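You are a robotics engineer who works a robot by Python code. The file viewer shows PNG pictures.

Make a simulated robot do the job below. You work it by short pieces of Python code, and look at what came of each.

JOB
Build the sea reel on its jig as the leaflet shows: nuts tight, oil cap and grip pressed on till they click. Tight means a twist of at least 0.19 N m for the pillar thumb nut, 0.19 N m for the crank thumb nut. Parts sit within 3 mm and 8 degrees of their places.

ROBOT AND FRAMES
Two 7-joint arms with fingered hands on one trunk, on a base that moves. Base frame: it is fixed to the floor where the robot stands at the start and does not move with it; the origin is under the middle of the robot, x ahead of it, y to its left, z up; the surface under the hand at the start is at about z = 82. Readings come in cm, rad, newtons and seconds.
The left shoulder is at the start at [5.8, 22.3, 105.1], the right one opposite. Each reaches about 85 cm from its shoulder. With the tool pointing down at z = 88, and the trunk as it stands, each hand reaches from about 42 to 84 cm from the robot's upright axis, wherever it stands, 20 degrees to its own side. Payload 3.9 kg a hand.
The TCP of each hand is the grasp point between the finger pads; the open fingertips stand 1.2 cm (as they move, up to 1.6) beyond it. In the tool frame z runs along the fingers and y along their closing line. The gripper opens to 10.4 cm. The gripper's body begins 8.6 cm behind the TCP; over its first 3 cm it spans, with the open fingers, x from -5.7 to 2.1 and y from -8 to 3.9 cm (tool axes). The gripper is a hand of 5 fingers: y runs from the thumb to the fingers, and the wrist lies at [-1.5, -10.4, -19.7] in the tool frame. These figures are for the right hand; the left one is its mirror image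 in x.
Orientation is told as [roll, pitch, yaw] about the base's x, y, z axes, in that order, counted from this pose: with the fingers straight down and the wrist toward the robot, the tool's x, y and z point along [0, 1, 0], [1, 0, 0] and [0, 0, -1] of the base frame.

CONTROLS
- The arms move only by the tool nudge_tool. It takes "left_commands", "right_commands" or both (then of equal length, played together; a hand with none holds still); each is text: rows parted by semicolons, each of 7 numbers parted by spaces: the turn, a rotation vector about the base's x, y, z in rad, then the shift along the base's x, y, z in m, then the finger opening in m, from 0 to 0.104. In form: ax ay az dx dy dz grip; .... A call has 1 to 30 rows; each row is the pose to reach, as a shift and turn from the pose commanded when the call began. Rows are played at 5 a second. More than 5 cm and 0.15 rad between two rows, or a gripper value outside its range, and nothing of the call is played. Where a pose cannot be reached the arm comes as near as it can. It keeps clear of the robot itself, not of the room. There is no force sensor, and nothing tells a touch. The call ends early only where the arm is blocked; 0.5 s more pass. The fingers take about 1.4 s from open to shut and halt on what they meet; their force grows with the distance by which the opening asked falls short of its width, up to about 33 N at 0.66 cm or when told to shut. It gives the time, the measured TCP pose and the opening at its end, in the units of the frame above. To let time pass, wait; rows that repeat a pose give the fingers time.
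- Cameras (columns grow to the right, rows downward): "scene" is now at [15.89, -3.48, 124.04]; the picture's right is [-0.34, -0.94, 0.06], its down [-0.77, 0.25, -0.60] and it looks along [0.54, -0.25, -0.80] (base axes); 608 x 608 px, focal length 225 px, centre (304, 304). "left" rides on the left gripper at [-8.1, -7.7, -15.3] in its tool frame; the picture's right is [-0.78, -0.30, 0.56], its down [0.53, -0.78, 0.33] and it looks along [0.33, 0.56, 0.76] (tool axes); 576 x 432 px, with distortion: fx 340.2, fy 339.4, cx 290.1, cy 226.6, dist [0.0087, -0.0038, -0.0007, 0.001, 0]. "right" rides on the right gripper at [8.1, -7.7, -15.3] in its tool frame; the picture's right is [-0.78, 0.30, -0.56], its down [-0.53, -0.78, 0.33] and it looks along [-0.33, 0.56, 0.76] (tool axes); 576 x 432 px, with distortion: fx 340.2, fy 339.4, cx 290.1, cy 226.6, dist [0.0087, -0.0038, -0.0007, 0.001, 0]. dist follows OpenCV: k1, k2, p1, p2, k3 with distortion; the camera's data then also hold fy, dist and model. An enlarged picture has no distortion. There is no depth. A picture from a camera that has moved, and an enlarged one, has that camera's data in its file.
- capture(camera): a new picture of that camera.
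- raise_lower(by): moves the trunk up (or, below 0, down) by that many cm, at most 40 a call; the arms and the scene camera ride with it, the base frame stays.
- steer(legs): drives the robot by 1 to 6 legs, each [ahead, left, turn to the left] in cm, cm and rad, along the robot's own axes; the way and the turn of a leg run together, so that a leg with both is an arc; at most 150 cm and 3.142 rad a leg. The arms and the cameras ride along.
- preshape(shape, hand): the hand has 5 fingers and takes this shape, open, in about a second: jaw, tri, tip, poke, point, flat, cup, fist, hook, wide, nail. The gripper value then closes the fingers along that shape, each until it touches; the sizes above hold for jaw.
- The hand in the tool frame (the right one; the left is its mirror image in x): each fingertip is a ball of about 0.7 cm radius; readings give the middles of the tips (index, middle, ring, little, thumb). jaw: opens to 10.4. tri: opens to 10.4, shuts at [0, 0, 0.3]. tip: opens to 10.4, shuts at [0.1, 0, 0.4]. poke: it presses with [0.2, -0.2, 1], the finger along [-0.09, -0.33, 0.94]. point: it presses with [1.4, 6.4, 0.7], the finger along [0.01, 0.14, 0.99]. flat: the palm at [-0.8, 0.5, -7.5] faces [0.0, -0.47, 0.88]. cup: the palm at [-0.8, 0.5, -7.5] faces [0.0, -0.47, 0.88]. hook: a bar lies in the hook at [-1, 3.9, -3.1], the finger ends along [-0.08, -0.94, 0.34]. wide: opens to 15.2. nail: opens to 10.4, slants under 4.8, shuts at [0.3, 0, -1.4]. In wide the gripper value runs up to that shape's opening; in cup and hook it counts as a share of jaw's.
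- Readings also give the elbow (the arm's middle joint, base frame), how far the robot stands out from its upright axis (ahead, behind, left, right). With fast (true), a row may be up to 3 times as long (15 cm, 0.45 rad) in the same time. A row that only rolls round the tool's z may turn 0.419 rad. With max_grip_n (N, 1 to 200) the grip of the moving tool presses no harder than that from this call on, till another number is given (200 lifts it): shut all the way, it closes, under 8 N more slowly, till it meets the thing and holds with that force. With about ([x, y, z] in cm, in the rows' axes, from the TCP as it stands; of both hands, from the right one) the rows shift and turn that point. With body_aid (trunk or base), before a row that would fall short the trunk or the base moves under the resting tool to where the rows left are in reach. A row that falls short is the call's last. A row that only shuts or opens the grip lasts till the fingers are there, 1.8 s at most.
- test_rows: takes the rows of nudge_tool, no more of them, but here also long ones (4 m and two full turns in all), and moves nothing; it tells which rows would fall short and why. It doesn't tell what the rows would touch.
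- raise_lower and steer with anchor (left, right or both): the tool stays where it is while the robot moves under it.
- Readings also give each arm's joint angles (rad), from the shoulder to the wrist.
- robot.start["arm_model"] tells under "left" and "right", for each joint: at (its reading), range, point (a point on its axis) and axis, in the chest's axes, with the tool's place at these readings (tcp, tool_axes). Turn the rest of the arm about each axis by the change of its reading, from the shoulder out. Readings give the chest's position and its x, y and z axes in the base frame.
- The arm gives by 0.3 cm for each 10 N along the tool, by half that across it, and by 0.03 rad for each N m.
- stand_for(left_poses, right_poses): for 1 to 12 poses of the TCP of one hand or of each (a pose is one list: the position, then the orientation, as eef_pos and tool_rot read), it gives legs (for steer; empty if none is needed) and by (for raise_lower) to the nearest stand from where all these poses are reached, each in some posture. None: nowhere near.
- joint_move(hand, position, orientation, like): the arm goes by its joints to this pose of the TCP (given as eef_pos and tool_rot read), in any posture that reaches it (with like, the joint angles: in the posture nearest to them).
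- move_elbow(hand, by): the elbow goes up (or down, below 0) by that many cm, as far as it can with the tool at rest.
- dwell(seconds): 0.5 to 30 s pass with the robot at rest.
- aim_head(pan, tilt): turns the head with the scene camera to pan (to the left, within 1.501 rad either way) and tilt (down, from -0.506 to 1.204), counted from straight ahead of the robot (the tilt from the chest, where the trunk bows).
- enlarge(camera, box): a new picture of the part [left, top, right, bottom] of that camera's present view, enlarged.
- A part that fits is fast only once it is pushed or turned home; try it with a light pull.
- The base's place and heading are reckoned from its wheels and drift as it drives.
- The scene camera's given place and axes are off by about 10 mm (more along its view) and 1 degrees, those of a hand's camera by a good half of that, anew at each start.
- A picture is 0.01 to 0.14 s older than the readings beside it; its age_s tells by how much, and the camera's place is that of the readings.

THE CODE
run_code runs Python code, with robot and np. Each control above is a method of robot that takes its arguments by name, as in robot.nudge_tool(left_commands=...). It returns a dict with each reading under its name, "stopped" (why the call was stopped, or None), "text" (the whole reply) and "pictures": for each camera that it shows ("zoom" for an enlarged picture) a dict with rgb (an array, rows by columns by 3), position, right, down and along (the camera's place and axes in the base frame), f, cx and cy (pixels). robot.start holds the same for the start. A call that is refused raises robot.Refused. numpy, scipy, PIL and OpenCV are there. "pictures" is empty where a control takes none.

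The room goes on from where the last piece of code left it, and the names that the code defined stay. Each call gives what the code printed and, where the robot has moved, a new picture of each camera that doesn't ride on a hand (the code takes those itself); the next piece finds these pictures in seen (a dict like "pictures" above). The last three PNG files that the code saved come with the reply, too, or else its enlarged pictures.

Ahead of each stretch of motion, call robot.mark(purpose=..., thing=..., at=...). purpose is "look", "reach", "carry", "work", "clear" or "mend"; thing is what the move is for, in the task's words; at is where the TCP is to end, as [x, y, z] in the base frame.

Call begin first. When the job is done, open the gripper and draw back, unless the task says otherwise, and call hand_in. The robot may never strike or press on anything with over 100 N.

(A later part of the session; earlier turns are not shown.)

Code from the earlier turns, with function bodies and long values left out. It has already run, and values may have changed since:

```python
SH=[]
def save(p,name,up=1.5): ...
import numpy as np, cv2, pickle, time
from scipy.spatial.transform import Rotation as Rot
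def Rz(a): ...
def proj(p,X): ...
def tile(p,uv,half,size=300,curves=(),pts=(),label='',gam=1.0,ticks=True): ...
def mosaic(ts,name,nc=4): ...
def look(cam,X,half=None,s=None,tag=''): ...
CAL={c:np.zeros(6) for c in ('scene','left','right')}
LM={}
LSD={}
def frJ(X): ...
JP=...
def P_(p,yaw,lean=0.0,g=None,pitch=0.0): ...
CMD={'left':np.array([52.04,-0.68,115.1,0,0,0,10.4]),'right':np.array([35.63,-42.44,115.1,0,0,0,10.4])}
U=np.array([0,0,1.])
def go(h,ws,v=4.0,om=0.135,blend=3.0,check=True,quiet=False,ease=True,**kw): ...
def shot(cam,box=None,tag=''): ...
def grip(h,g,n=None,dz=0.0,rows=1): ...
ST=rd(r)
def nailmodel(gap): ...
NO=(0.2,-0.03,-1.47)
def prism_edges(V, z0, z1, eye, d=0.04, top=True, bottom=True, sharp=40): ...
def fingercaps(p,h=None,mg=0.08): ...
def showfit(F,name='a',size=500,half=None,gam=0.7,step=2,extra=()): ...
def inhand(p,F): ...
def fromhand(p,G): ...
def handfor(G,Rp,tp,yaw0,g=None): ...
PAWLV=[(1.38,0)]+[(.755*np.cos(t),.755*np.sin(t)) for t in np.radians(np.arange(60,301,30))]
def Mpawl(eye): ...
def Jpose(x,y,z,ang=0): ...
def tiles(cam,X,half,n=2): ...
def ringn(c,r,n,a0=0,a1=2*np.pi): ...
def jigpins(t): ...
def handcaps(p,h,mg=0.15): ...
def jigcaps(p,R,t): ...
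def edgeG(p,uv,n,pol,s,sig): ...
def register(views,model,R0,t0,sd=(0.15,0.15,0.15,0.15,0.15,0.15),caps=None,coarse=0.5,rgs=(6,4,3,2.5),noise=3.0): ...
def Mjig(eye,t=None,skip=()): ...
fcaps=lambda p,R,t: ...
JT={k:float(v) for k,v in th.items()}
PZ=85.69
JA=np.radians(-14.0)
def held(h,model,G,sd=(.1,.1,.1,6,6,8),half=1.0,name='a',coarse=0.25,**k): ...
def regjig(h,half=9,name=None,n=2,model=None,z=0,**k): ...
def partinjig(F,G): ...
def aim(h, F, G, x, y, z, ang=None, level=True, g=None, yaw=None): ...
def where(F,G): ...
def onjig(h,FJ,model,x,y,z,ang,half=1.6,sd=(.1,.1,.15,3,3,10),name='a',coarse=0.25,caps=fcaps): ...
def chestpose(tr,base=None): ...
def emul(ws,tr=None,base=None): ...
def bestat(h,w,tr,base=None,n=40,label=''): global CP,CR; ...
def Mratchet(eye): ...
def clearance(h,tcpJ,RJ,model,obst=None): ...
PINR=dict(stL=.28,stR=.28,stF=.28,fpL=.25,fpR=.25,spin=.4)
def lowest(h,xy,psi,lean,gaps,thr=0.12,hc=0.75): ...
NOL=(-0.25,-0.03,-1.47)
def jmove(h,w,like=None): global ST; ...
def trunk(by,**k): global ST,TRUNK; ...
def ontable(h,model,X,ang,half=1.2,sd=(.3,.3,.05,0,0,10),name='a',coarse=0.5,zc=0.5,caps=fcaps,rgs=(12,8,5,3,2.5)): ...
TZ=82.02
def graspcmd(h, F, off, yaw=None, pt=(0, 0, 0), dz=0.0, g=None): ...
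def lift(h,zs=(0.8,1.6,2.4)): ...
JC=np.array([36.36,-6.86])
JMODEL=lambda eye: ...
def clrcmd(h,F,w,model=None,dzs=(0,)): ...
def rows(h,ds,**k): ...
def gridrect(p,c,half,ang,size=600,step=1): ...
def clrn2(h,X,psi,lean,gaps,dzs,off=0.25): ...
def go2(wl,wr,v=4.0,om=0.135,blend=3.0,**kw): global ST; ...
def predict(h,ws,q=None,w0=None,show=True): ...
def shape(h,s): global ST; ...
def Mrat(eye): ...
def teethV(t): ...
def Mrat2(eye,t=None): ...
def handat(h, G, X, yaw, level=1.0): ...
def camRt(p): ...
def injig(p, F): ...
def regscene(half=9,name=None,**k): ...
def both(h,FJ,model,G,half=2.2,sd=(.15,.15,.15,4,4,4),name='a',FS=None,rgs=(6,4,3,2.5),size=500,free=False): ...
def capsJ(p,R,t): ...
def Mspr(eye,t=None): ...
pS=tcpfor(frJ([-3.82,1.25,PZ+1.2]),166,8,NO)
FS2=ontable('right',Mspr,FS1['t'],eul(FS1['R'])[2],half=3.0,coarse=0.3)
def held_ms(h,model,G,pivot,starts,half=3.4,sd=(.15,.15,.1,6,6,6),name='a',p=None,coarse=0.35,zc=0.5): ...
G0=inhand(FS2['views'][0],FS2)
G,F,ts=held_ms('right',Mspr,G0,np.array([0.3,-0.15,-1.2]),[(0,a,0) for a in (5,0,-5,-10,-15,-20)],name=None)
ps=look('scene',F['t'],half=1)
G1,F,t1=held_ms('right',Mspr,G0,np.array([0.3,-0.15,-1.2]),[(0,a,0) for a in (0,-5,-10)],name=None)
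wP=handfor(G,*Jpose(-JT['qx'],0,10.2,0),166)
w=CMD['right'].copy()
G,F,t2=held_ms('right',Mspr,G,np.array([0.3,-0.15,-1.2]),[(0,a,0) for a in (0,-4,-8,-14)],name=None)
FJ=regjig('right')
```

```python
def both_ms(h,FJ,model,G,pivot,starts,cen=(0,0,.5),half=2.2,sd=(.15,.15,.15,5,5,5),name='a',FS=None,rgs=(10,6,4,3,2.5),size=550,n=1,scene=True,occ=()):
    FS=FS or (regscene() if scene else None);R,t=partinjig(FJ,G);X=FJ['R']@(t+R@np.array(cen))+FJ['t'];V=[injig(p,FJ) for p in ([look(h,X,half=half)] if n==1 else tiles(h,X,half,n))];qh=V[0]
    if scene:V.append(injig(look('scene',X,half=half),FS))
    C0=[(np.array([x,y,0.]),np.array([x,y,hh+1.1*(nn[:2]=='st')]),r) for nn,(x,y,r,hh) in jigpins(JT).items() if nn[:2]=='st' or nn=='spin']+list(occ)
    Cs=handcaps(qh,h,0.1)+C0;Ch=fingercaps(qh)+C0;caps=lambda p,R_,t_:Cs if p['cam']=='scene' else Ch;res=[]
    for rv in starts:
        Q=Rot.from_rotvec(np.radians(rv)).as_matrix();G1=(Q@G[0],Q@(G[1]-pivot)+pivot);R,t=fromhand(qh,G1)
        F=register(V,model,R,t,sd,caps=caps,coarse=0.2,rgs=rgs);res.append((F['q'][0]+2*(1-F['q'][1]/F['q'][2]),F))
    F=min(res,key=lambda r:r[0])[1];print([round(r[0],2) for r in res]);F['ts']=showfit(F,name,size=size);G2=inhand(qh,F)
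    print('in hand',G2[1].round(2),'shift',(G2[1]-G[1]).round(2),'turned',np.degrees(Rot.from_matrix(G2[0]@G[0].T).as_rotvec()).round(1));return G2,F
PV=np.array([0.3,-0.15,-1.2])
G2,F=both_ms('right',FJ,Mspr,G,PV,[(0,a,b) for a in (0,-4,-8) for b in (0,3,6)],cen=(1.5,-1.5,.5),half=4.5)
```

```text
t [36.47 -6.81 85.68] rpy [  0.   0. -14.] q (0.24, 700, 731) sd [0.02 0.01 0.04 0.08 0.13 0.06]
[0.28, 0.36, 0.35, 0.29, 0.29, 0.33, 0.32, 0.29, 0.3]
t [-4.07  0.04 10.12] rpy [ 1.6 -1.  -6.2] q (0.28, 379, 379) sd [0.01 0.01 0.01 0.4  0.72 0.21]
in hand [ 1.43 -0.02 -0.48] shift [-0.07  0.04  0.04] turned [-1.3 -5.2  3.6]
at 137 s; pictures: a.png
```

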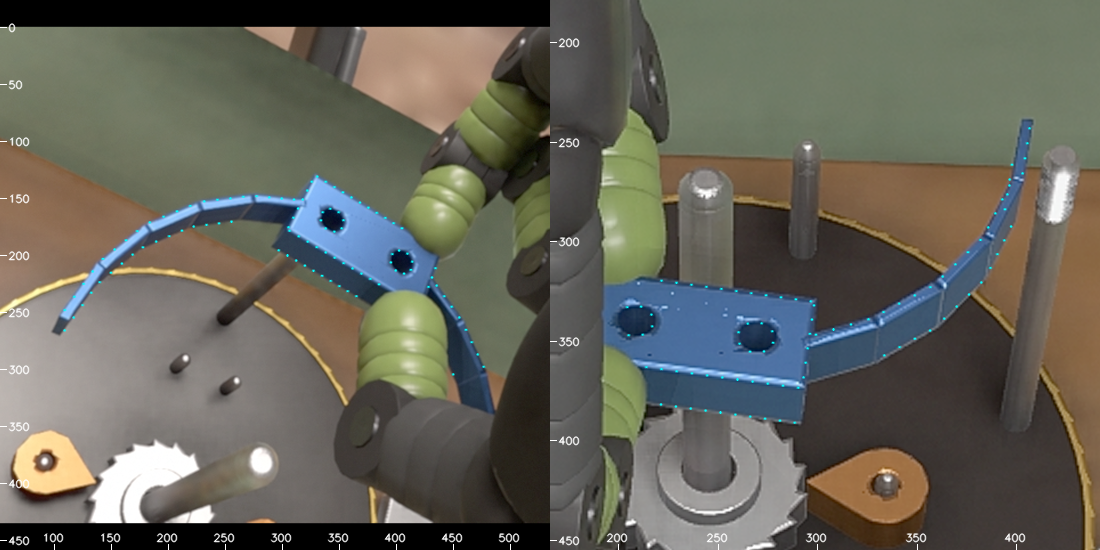

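```python
G=G2;qx=-JT['qx']
for z in (6,4,2,1,0.5):
    w=aim('right',FJ,G,qx,0,z,0);print(z,w[3:6].round(1),clrcmd('right',FJ,w),clrcmd('right',FJ,w,nailmodel(2.0)))
go('right',[aim('right',FJ,G,qx+0.05,0.08,9.3,0),aim('right',FJ,G,qx+0.05,0.08,2.0,0)],v=1.2,blend=0)
FJ=regjig('right');G2,F=both_ms('right',FJ,Mspr,G,PV,[(0,a,b) for a in (0,-4) for b in (0,3)],cen=(1.5,-1.5,.5),half=4.5)
```

```text
6 [170.3  11.2  -2.4] [(np.float64(0.2536038884345504), 'stF0')] [(np.float64(0.2345846119928896), 'stF0')]
4 [170.3  11.2  -2.4] [(np.float64(0.2536038884345493), 'stF0')] [(np.float64(0.23458461199288827), 'stF0')]
2 [170.3  11.2  -2.4] [(np.float64(0.2536038884345546), 'stF0')] [(np.float64(0.23458461199289404), 'stF0')]
1 [170.3  11.2  -2.4] [(np.float64(0.2536038884345524), 'stF0')] [(np.float64(0.2345846119928916), 'stF0')]
0.5 [170.3  11.2  -2.4] [(np.float64(0.2536038884345544), 'stF0')] [(np.float64(0.23458461199289404), 'stF0')]
right t 138.6 at [ 32.87  -4.63  87.16 170.11  11.34  -2.52   0.81] err [-0.14  0.05  0.25 -0.15  0.18 -0.1 ] q [ 1.58  0.31 -1.5   1.67  2.16 -1.79 -1.46] elbow [ 36. -30. 105.]
   tips [[0.24, 1.08, -1.29], [-0.74, -0.2, -5.89], [-2.49, -0.39, -6.66], [-3.7, -0.47, -7.05], [0.35, -1.43, -1.47]] chest [0.98, 0.08, 108.86]
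t [36.34 -6.86 85.79] rpy [  0.1   0.  -13.8] q (0.48, 559, 608) sd [0.   0.   0.01 0.05 0.07 0.04]
t [36.46 -6.79 85.69] rpy [ -0.   0. -14.] q (0.25, 573, 580) sd [0.03 0.02 0.06 0.1  0.13 0.07]
[0.26, 0.26, 0.26, 0.25]
t [-3.75 -0.05  2.03] rpy [-0.6  0.5 -0.1] q (0.25, 355, 355) sd [0.01 0.01 0.01 0.47 0.77 0.23]
in hand [ 1.44 -0.02 -0.49] shift [ 0.    0.   -0.01] turned [-0.4  0.2 -0.3]
at 139 s; pictures: scene, a.png
```

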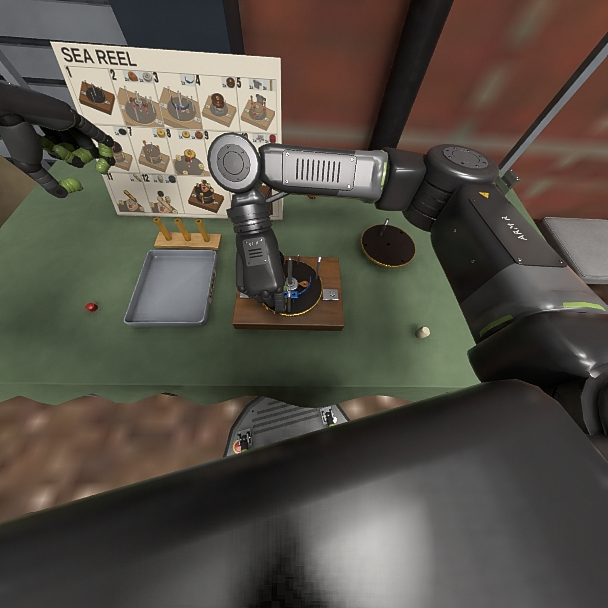

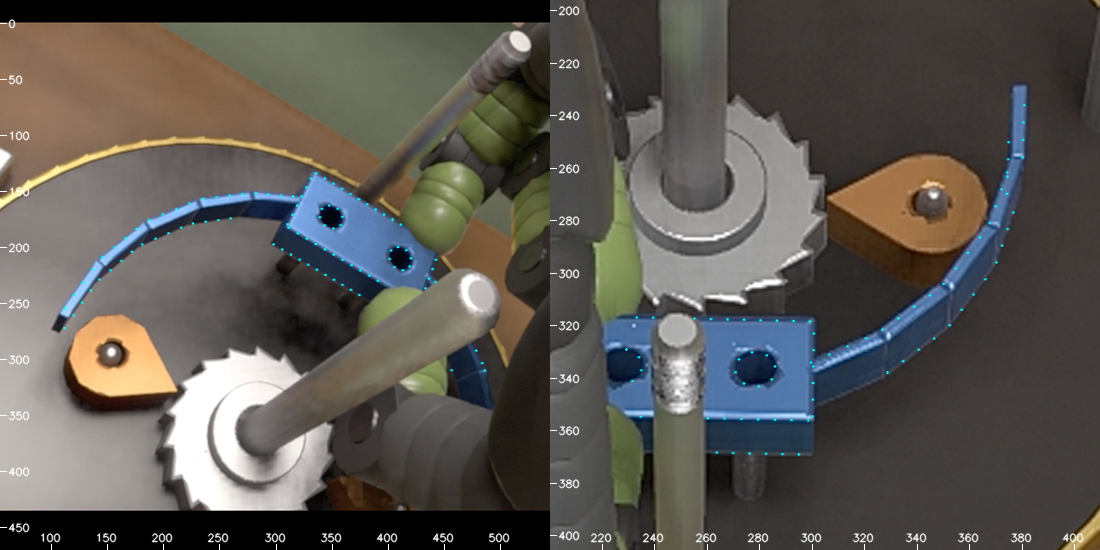

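```python
G=G2
go('right',[aim('right',FJ,G,qx,0,1.55,0,level=False),aim('right',FJ,G,qx,0,0.55,0,level=False)],v=0.25,blend=0)
FJ=regjig('right');G2,F=both_ms('right',FJ,Mspr,G,PV,[(0,a,b) for a in (0,4) for b in (0,-3,3)],cen=(1.5,-1.5,.5),half=4.5)
```

```text
right t 140.2 at [ 32.81  -4.61  85.58 170.11  11.34  -2.52   0.81] err [-0.14  0.01  0.15 -0.2   0.18 -0.1 ] q [ 1.55  0.31 -1.52  1.66  2.13 -1.78 -1.48] elbow [ 36. -31. 104.]
   tips [[0.24, 1.08, -1.29], [-0.74, -0.2, -5.89], [-2.49, -0.39, -6.66], [-3.7, -0.47, -7.05], [0.35, -1.43, -1.47]] chest [0.98, 0.08, 108.86]
t [36.33 -6.88 85.66] rpy [  0.   -0.  -13.9] q (0.33, 515, 573) sd [0.01 0.   0.01 0.05 0.07 0.05]
t [36.46 -6.8  85.7 ] rpy [ -0.   0. -14.] q (0.24, 570, 592) sd [0.03 0.01 0.06 0.1  0.13 0.07]
[0.27, 0.59, 0.32, 0.31, 0.28, 0.36]
t [-3.79  0.02  0.67] rpy [-1.7  0.4  1.2] q (0.27, 346, 346) sd [0.01 0.01 0.02 0.48 0.87 0.23]
in hand [ 1.43 -0.06 -0.53] shift [-0.01 -0.04 -0.04] turned [ 0.2  1.1 -1.1]
at 140 s; pictures: scene, a.png
```

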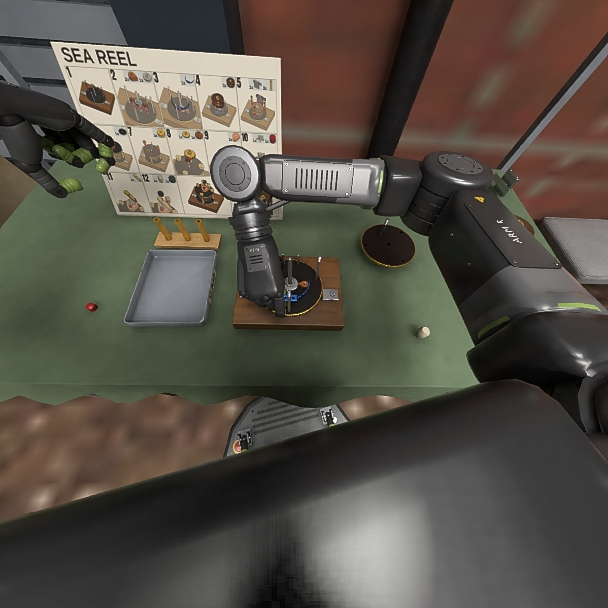

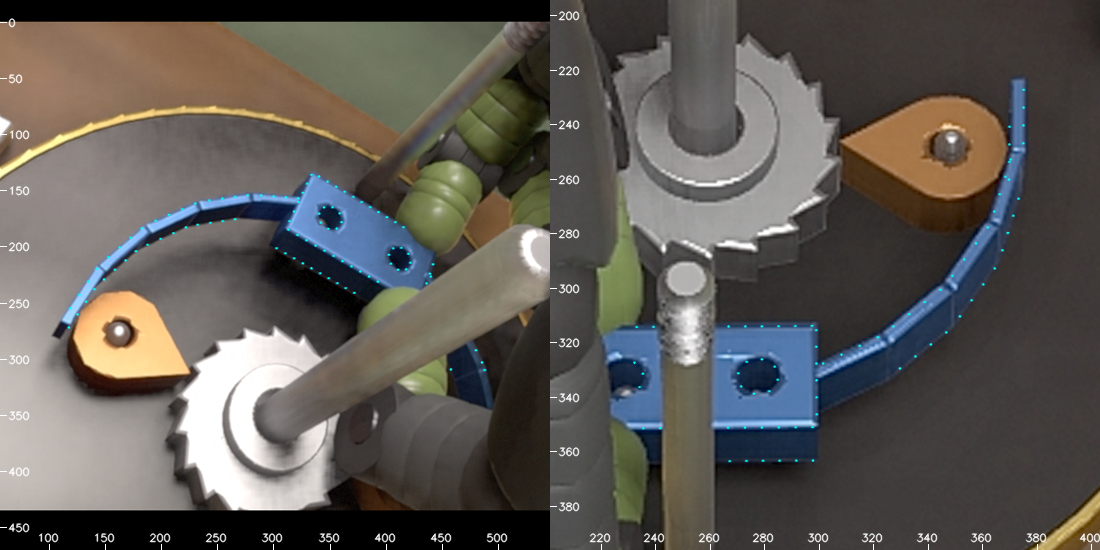

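```python
G=G2
go('right',[aim('right',FJ,G,qx,0,0.38,0.2,level=0.5)],v=0.15)
robot.mark(purpose='clear',thing='click spring',at=list(CMD['right'][:3]+10*U))
rows('right',[(0,0,0,0,1.5),(0,0,0,0,2.2)],max_grip_n=200)
FJ=regjig('right');R_,t_=FJ['R'].T@FJ['R'],None
Gs=inhand(FJ['views'][0],dict(R=FJ['R'],t=FJ['R']@[qx,0,0.05]+FJ['t']))
G2,F=both_ms('right',FJ,Mspr,Gs,PV,[(0,a,0) for a in (0,4,-4)],cen=(1.5,-1.5,.5),half=4.5,sd=(.1,.1,.3,4,4,3))
```

```text
right t 141.3 at [ 32.75  -4.51  85.59 169.37  10.37  -2.06   0.81] err [-0.2   0.11  0.43  0.02  0.05  0.13] q [ 1.55  0.32 -1.51  1.68  2.12 -1.76 -1.47] elbow [ 36. -31. 104.]
   tips [[0.24, 1.08, -1.29], [-0.74, -0.2, -5.89], [-2.49, -0.39, -6.66], [-3.7, -0.47, -7.05], [0.35, -1.43, -1.47]] chest [0.93, 0.06, 108.87]
right t 143.0 at [ 32.74  -4.54  85.57 169.37  10.49  -1.83   2.88] err [-0.21  0.08  0.41  0.02  0.17  0.36] q [ 1.55  0.32 -1.51  1.68  2.12 -1.76 -1.47] elbow [ 36. -31. 104.]
t [36.38 -6.84 85.75] rpy [ -0.   -0.  -13.9] q (0.47, 514, 558) sd [0.01 0.   0.01 0.05 0.06 0.05]
t [36.46 -6.8  85.7 ] rpy [ -0.   0. -14.] q (0.24, 583, 592) sd [0.03 0.01 0.06 0.1  0.13 0.07]
[0.35, 0.44, 0.45]
t [-3.83  0.02  0.05] rpy [0.5 0.  2. ] q (0.34, 387, 388) sd [0.01 0.01 0.02 0.45 0.78 0.23]
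in hand [ 1.33 -0.16 -0.06] shift [-0.02  0.01  0.  ] turned [ 0.4 -0.5 -1.9]
at 143 s; pictures: scene, a.png
```

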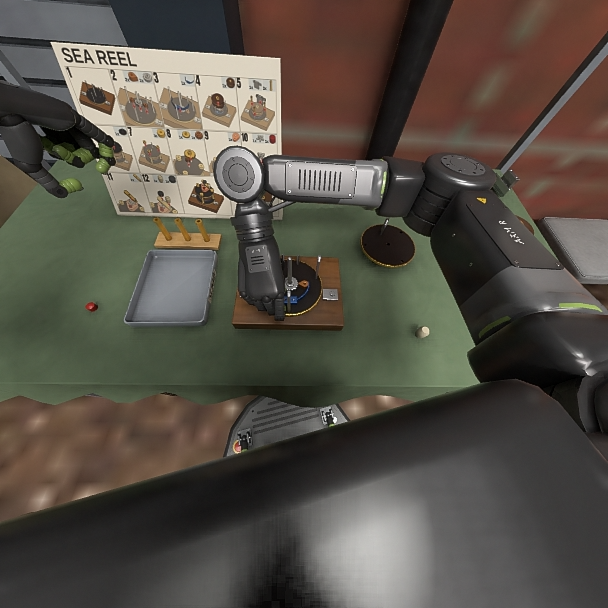

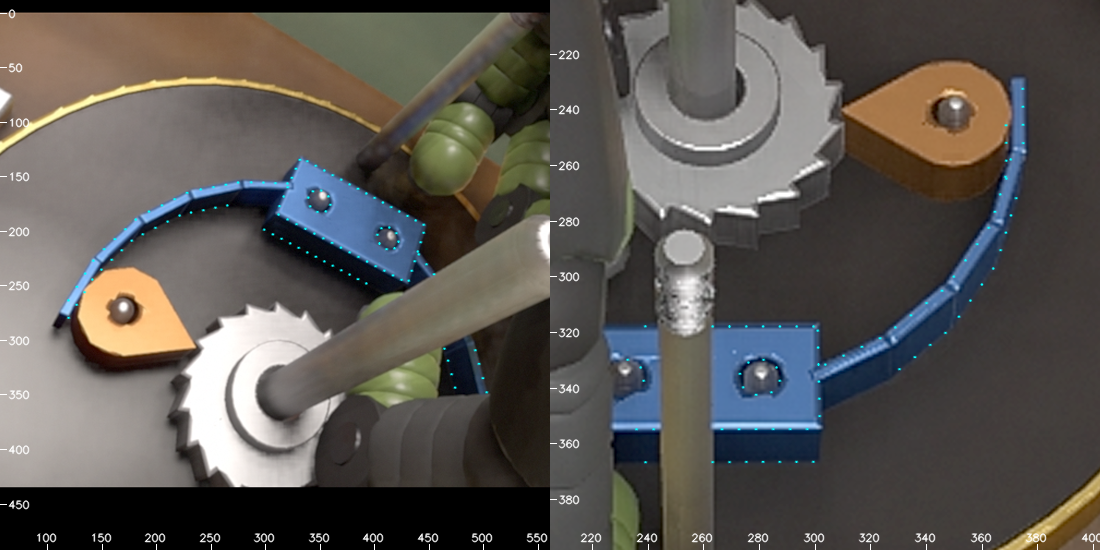

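```python
rows('right',[(0,0,0.4),(0,0.05,1.3),(0,0.1,2.8),(0,0.1,4.8),(0,0.1,7.2),(0,0.1,9.2),(0,0,10.5)])
SKIP=['ppR','ppL','spL','spR']
FJ=regjig('right');F,t1=onjig('right',FJ,Mpawl,0,3.11,0,270,name=None,sd=(.03,.03,.2,3,3,10),coarse=0.15);F,t2=onjig('right',FJ,Mpawl,0,-3.11,0,90,name=None,sd=(.03,.03,.2,3,3,10),coarse=0.15)
pv=look('right',frJ([-1,0,PZ]),half=5.5)
print(LM['spool'],LSD['spool']);X=LM['spool']
SP=dict(R=4.2,z1=0.35,z2=3.7,z3=4.05,rh=1.15,H=5.0,rb=0.47)
def Mspool(eye,t=None):
    t=t or SP;b=np.arctan2(eye[1],eye[0])
    return [ringn([0,0,t['z3']],t['R'],120),ringn([0,0,t['z2']],t['R'],50,b-1.3,b+1.3),ringn([0,0,0],t['R'],50,b-1.1,b+1.1),ringn([0,0,t['H']],t['rh'],50),ringn([0,0,t['z3']],t['rh'],20,b-1.3,b+1.3),ringn([0,0,t['H']],t['rb'],20)]
ps=look('scene',X-2*U,half=1)
def showm(p,model,R,t,half,size=500):
    E=model((camRt(p)[1]-t)@R);return tile(p,proj(p,t+2*U),half,size,curves=[np.vstack([e[0] for e in E])@R.T+t],gam=.8)
mosaic([cv2.resize(pv['rgb'],(662,500)),showm(SH[21],Mspool,np.eye(3),np.r_[X[:2],82.0],90),showm(ps,Mspool,np.eye(3),np.r_[X[:2],82.0],140)],'a')
```

```text
right t 145.1 at [ 33.03  -4.66  95.79 169.37  10.49  -2.29   2.23] err [ 0.08 -0.04  0.13  0.02  0.17 -0.1 ] q [ 1.72  0.31 -1.4   1.66  2.33 -1.87 -1.37] elbow [ 36. -30. 110.]
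t [36.51 -6.9  85.84] rpy [ -0.    0.  -13.8] q (0.49, 608, 646) sd [0.   0.   0.01 0.05 0.07 0.04]
t [37.27 -3.84 85.96] rpy [ -1.1  -3.6 -96.9] q (0.78, 213, 303) sd [0.01 0.02 0.07 1.26 0.73 0.79]
on jig [0.01 3.15 0.12] [ -1.1  -3.6 -83.1]
t [35.7  -9.93 85.87] rpy [ 3.3  4.7 79.2] q (0.67, 265, 280) sd [0.01 0.01 0.08 0.69 0.61 0.38]
on jig [-0.06 -3.13  0.03] [ 3.2  4.7 93. ]
[ 42.229 -69.149  86.292] [0.727 1.694 0.971]
at 145 s; pictures: scene, a.png
```

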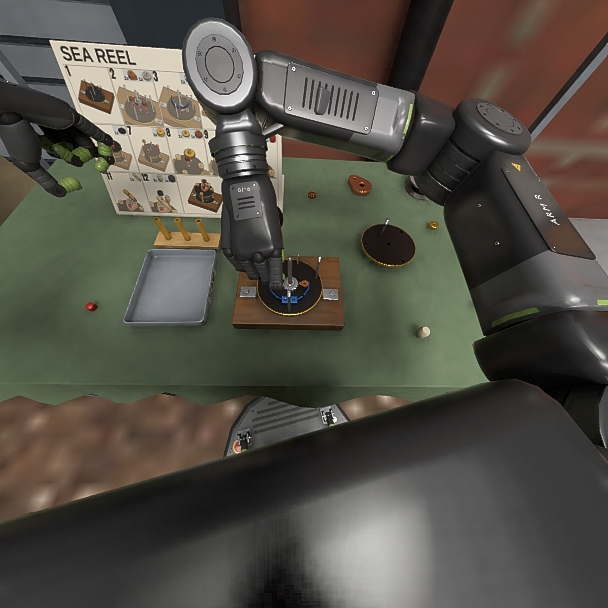

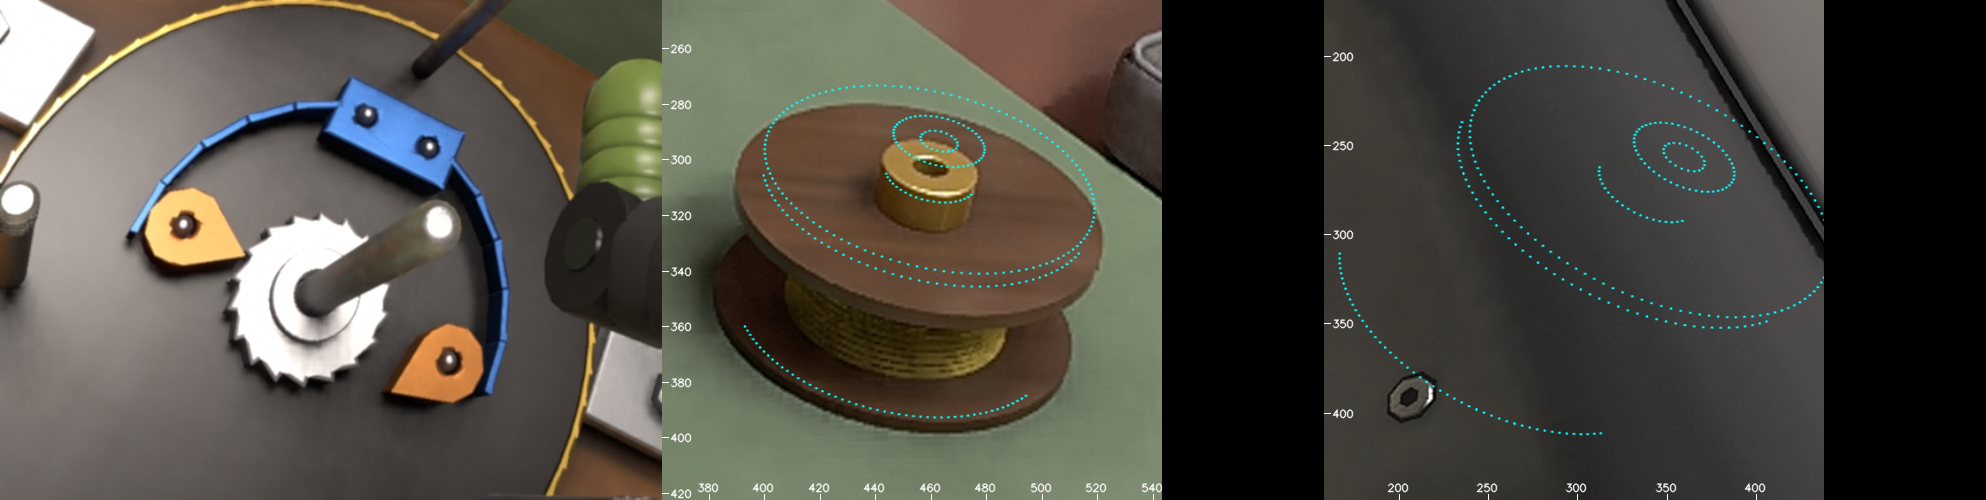

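```python
ts=[]
for y,a in ((3.113,270),(-3.113,90)):
    p=injig(look('right',FJ['R']@[0,y,0.9]+FJ['t'],half=1.5),FJ);best_=None
    for da in (-8,-4,0,4,8):
        F=register(p,lambda eye:prism_edges(PAWLV,0,0.85,eye,bottom=False)[:10],Rz(np.radians(a+da)),[0,y,0.05],(.05,.05,.03,0,0,6),coarse=0,rgs=(6,4,3,2.5))
        sc=F['q'][0]+2*(1-F['q'][1]/F['q'][2])
        if best_ is None or sc<best_[0]:best_=(sc,F)
    showfit(best_[1],None);ts.append(gridrect(p,[0,y*0.85,0.9],1.8,0,450,1))
mosaic(ts,'a')
```

```text
t [0.01 3.2  0.06] rpy [  0.    0.  -83.6] q (0.56, 95, 130) sd [0.01 0.01 0.03 0.   0.   1.09]
t [-0.02 -3.07  0.05] rpy [ 0.   0.  91.1] q (0.4, 130, 130) sd [0.01 0.01 0.03 0.   0.   0.49]
at 145 s; pictures: a.png
```

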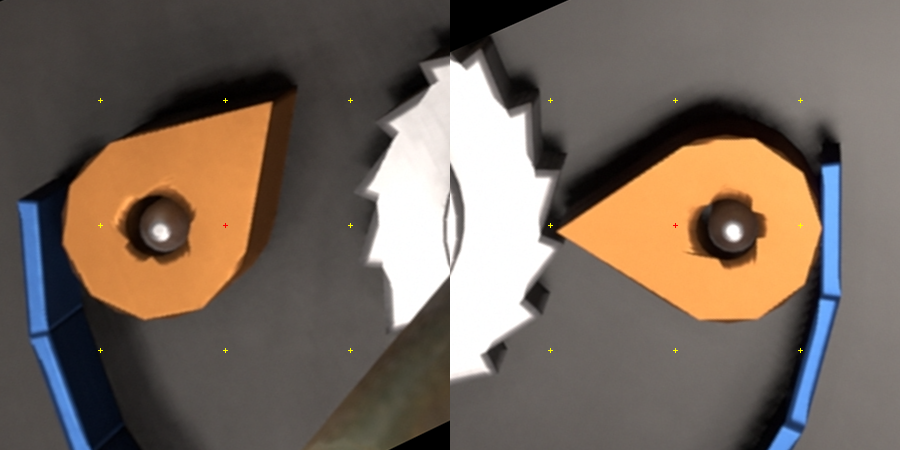

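```python
import inspect
print(ST.keys())
print(CMD, JC,JA,PZ,TZ)
print({k:(v if not isinstance(v,np.ndarray) or v.size<20 else v.shape) for k,v in JP.items()} if isinstance(JP,dict) else JP)
print(PINR, NO, NOL, U)
print(PAWLV)
print(type(FJ), FJ.keys() if isinstance(FJ,dict) else FJ)
print(len(SH), SH[-1].keys())
print(CAL)
p=shot('scene'); save(p,'a',1.5)
p2=shot('right'); save(p2,'b',1.5)
p3=look('scene',[JC[0],JC[1],PZ],half=9); save(p3,'c',1.3)
```

```text
dict_keys(['stopped', 'time_s', 'left_eef_pos', 'left_tool_rot', 'left_finger_gap', 'left_shape', 'left_fingertips', 'left_joint angles', 'left_elbow', 'right_eef_pos', 'right_tool_rot', 'right_finger_gap', 'right_shape', 'right_fingertips', 'right_joint angles', 'right_elbow', "right joints allow a turn about the tool's z of", 'trunk travel left (down, up)', 'robot x, y, heading', 'stands out', 'chest position', 'chest axes', 'head pan, tilt'])
{'left': array([ 50.,  20., 102., -40.,   0.,   0.,   3.]), 'right': array([ 32.945,  -4.62 ,  95.657, 169.351,  10.319,  -2.189,   2.2  ])} [36.36 -6.86] -0.24434609527920614 85.69 82.02
{'stL': (1.995, 5.475, 7.27), 'stR': (1.995, -5.475, 7.27), 'stF': (-5.815, 0, 7.27), 'fpL': (5.62, 1.607, 3.02), 'fpR': (5.62, -1.607, 3.02), 'ppL': (0, 3.113, 1.08), 'ppR': (0, -3.113, 1.08), 'spL': (-3.82, 0.803, 1.25), 'spR': (-3.82, -0.803, 1.25), 'spin': (0, 0, 8.92)}
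{'stL': 0.28, 'stR': 0.28, 'stF': 0.28, 'fpL': 0.25, 'fpR': 0.25, 'spin': 0.4} (0.2, -0.03, -1.47) (-0.25, -0.03, -1.47) [0. 0. 1.]
[(1.38, 0), (np.float64(0.3775000000000001), np.float64(0.6538491798572511)), (np.float64(4.6230416667812586e-17), np.float64(0.755)), (np.float64(-0.37749999999999984), np.float64(0.6538491798572512)), (np.float64(-0.6538491798572512), np.float64(0.37749999999999995)), (np.float64(-0.755), np.float64(9.246083333562517e-17)), (np.float64(-0.6538491798572511), np.float64(-0.3775000000000001)), (np.float64(-0.37750000000000034), np.float64(-0.653849179857251)), (np.float64(-1.3869125000343775e-16), np.float64(-0.755)), (np.float64(0.3775000000000001), np.float64(-0.6538491798572511))]
<class 'dict'> dict_keys(['R', 't', 'pts', 'views', 'q', 'sd', 'x', 'ts', 'cmd'])
268 dict_keys(['position', 'right', 'down', 'along', 'f', 'cx', 'cy', 'age_s', 'rgb', 'cam', 'tag', 'box', 'st', 'id', 'stand', 'cmd'])
{'scene': array([-0.001,  0.017, -0.015, -0.159,  0.85 ,  0.126]), 'left': array([-0.002,  0.012,  0.004,  0.   ,  0.333,  0.664]), 'right': array([ 0.003, -0.   , -0.006, -0.628,  0.369,  0.217])}
at 145 s; pictures: a.png, b.png, c.png
```

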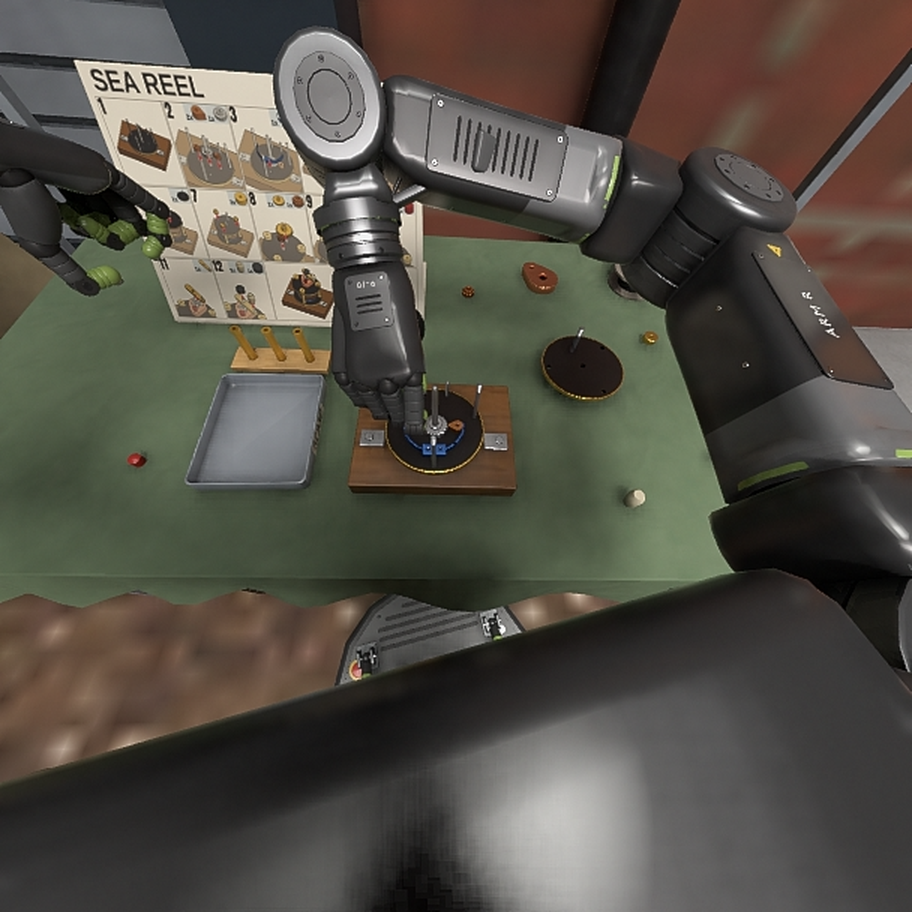

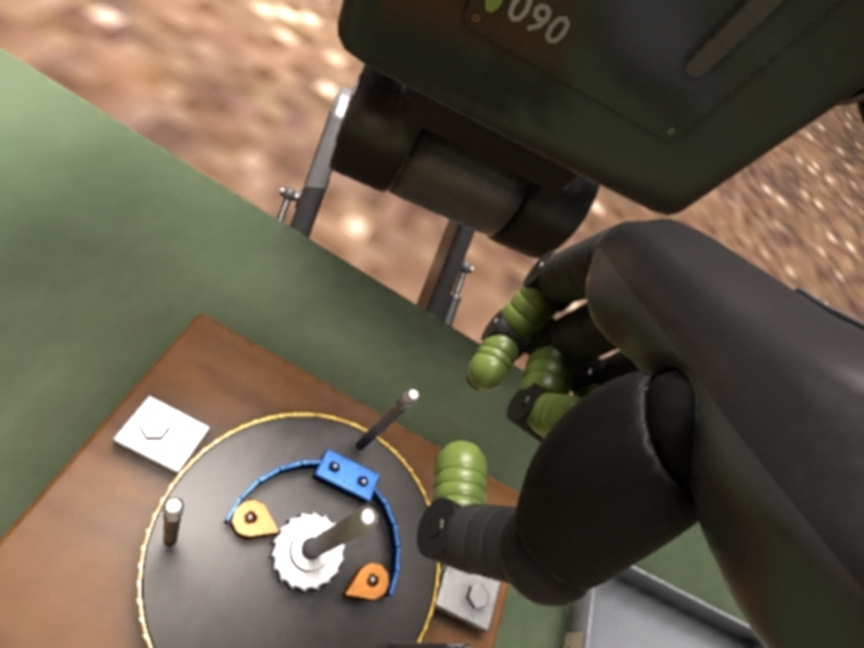

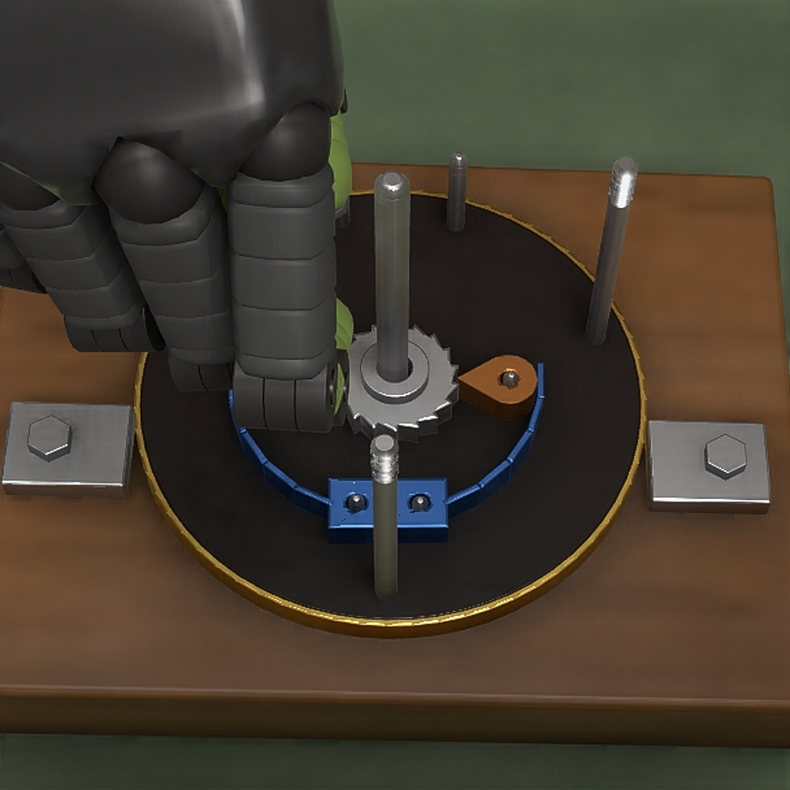

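```python
import dis,io
def short(f):
    out=[]
    for i in dis.get_instructions(f):
        if i.opname in('RESUME','PRECALL','PUSH_NULL','COPY_FREE_VARS','MAKE_CELL','CACHE'): continue
        a=i.argrepr.replace('NULL + ','').replace('NULL|self + ','')
        o=i.opname
        if o.startswith('LOAD_ATTR') or o=='LOAD_METHOD': out.append('.'+a)
        elif o.startswith('LOAD'): out.append(a if 'code object' not in a else '<fn>')
        elif o.startswith('STORE_FAST') or o.startswith('STORE_DEREF') or o=='STORE_GLOBAL': out.append('=>'+a+';')
        elif o=='BINARY_OP' or o=='COMPARE_OP': out.append(a)
        elif o=='CALL': out.append('call%s'%i.arg)
        elif o=='BINARY_SUBSCR': out.append('[]')
        elif o=='RETURN_VALUE': out.append('RET;')
        elif o=='BUILD_SLICE': out.append(':')
        elif o in('BUILD_TUPLE','BUILD_LIST'): out.append('L%s'%i.arg)
        else: out.append(o.lower().replace('pop_jump_forward_','').replace('pop_jump_','')+(' '+a if a and 'to ' not in a else ''))
    return ' '.join(out)
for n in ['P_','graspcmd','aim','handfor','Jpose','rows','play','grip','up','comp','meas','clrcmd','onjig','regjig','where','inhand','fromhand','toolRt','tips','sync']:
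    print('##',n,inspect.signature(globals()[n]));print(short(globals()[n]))
```

```text
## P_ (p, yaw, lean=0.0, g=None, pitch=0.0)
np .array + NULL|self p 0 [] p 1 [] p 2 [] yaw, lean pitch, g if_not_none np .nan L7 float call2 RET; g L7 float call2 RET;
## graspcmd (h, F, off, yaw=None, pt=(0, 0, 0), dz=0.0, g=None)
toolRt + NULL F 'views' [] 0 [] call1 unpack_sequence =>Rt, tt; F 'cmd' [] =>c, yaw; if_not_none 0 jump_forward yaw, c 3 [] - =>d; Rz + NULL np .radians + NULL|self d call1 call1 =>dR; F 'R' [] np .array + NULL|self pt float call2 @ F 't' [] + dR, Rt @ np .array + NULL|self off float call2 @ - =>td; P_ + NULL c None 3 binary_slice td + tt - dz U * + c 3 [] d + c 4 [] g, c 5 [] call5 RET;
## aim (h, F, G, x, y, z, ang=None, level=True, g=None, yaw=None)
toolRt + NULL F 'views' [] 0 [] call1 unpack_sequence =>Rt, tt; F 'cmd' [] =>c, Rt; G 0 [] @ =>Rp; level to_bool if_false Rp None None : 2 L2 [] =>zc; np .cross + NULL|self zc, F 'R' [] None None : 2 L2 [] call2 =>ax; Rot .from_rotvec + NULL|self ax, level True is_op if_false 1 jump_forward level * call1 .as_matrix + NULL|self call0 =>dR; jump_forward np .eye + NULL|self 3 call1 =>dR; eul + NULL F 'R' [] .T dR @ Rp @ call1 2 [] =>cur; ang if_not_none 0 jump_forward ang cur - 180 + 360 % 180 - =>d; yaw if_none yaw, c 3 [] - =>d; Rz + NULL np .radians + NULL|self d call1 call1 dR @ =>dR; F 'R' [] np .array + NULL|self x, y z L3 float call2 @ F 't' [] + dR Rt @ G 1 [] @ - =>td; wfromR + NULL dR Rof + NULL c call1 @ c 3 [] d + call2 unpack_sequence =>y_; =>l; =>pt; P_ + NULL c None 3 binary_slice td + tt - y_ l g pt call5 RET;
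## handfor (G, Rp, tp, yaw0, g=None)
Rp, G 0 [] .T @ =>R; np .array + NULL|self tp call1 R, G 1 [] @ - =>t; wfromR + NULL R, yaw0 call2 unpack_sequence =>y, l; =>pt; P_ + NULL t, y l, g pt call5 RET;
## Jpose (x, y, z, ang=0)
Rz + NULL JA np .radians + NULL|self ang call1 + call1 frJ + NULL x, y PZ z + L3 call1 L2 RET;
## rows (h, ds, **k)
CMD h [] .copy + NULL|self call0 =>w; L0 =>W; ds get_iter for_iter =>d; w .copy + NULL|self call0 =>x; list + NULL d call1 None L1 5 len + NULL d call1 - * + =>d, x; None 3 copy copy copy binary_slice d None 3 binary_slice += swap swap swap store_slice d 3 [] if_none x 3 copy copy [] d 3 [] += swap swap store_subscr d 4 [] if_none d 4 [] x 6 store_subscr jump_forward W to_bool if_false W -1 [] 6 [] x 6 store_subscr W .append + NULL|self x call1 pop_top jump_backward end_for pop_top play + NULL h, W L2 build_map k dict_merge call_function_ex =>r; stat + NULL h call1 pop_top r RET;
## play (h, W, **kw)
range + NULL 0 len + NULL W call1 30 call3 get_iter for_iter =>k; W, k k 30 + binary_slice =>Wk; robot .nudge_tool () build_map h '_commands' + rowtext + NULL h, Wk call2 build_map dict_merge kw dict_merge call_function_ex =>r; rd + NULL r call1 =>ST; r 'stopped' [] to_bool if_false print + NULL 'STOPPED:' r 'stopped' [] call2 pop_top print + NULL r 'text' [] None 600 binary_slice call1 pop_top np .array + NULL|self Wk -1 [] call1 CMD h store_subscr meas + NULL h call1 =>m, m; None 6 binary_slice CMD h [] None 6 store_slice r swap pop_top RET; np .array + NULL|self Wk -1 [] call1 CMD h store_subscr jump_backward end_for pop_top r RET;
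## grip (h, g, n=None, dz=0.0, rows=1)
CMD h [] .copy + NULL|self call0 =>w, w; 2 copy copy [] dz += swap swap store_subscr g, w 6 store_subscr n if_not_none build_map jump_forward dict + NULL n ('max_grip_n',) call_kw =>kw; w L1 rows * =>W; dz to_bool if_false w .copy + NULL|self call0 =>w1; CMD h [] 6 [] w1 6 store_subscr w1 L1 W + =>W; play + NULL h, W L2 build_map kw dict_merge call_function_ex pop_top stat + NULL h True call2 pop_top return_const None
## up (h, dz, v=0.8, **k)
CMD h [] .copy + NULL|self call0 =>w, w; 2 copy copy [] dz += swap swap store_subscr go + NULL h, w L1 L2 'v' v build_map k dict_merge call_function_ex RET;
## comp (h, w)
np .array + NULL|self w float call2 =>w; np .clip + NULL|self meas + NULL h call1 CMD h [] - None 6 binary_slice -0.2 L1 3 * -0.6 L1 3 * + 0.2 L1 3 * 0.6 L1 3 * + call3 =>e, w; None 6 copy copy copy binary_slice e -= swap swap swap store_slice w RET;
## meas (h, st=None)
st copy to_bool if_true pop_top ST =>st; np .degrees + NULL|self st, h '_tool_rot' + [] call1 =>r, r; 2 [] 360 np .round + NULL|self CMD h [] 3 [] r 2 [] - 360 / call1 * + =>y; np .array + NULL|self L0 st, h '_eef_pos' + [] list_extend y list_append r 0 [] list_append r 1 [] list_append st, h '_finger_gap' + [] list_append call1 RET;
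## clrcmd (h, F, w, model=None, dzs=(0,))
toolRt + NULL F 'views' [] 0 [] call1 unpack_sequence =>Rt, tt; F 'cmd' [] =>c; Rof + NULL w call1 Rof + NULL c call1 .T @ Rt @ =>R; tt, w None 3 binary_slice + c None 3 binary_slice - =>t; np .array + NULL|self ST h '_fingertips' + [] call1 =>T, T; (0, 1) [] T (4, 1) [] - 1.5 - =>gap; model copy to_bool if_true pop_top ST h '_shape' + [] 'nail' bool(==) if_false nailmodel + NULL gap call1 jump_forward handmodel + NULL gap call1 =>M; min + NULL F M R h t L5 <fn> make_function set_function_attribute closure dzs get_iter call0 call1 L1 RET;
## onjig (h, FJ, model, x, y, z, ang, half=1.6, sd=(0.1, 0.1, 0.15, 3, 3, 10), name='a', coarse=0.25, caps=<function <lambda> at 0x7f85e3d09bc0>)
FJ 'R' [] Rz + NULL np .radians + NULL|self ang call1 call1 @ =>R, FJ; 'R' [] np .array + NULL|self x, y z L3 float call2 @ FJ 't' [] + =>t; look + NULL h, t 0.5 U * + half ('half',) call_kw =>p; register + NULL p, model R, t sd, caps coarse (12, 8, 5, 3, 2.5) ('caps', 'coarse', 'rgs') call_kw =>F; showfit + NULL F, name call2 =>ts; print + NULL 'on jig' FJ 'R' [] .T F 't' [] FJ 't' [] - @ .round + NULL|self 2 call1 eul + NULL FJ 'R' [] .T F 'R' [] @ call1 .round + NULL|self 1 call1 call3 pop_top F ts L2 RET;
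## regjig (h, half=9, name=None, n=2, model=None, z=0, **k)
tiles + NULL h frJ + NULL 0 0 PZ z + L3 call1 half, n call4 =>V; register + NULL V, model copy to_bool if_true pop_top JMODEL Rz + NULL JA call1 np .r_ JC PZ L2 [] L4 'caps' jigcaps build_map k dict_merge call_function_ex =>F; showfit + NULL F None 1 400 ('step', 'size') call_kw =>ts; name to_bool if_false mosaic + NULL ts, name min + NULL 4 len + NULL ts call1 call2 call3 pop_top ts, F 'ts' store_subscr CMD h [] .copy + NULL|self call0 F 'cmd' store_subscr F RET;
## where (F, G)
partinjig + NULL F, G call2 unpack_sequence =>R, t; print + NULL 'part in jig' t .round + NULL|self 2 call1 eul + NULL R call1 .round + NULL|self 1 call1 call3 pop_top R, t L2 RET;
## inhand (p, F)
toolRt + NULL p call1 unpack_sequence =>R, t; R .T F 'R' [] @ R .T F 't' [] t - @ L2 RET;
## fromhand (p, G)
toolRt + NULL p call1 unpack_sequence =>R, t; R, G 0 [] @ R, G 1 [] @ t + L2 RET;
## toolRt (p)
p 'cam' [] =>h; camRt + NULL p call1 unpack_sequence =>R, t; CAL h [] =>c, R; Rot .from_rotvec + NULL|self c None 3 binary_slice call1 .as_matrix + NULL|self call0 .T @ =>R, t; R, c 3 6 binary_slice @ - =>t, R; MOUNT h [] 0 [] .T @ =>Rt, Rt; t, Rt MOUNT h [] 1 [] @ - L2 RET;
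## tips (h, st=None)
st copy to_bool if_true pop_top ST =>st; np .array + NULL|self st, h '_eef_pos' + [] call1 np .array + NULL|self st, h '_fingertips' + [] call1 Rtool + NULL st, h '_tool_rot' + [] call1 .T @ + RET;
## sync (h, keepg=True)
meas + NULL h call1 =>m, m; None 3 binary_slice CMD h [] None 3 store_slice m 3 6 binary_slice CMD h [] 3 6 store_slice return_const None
at 145 s; pictures: none, as the robot has not moved
```

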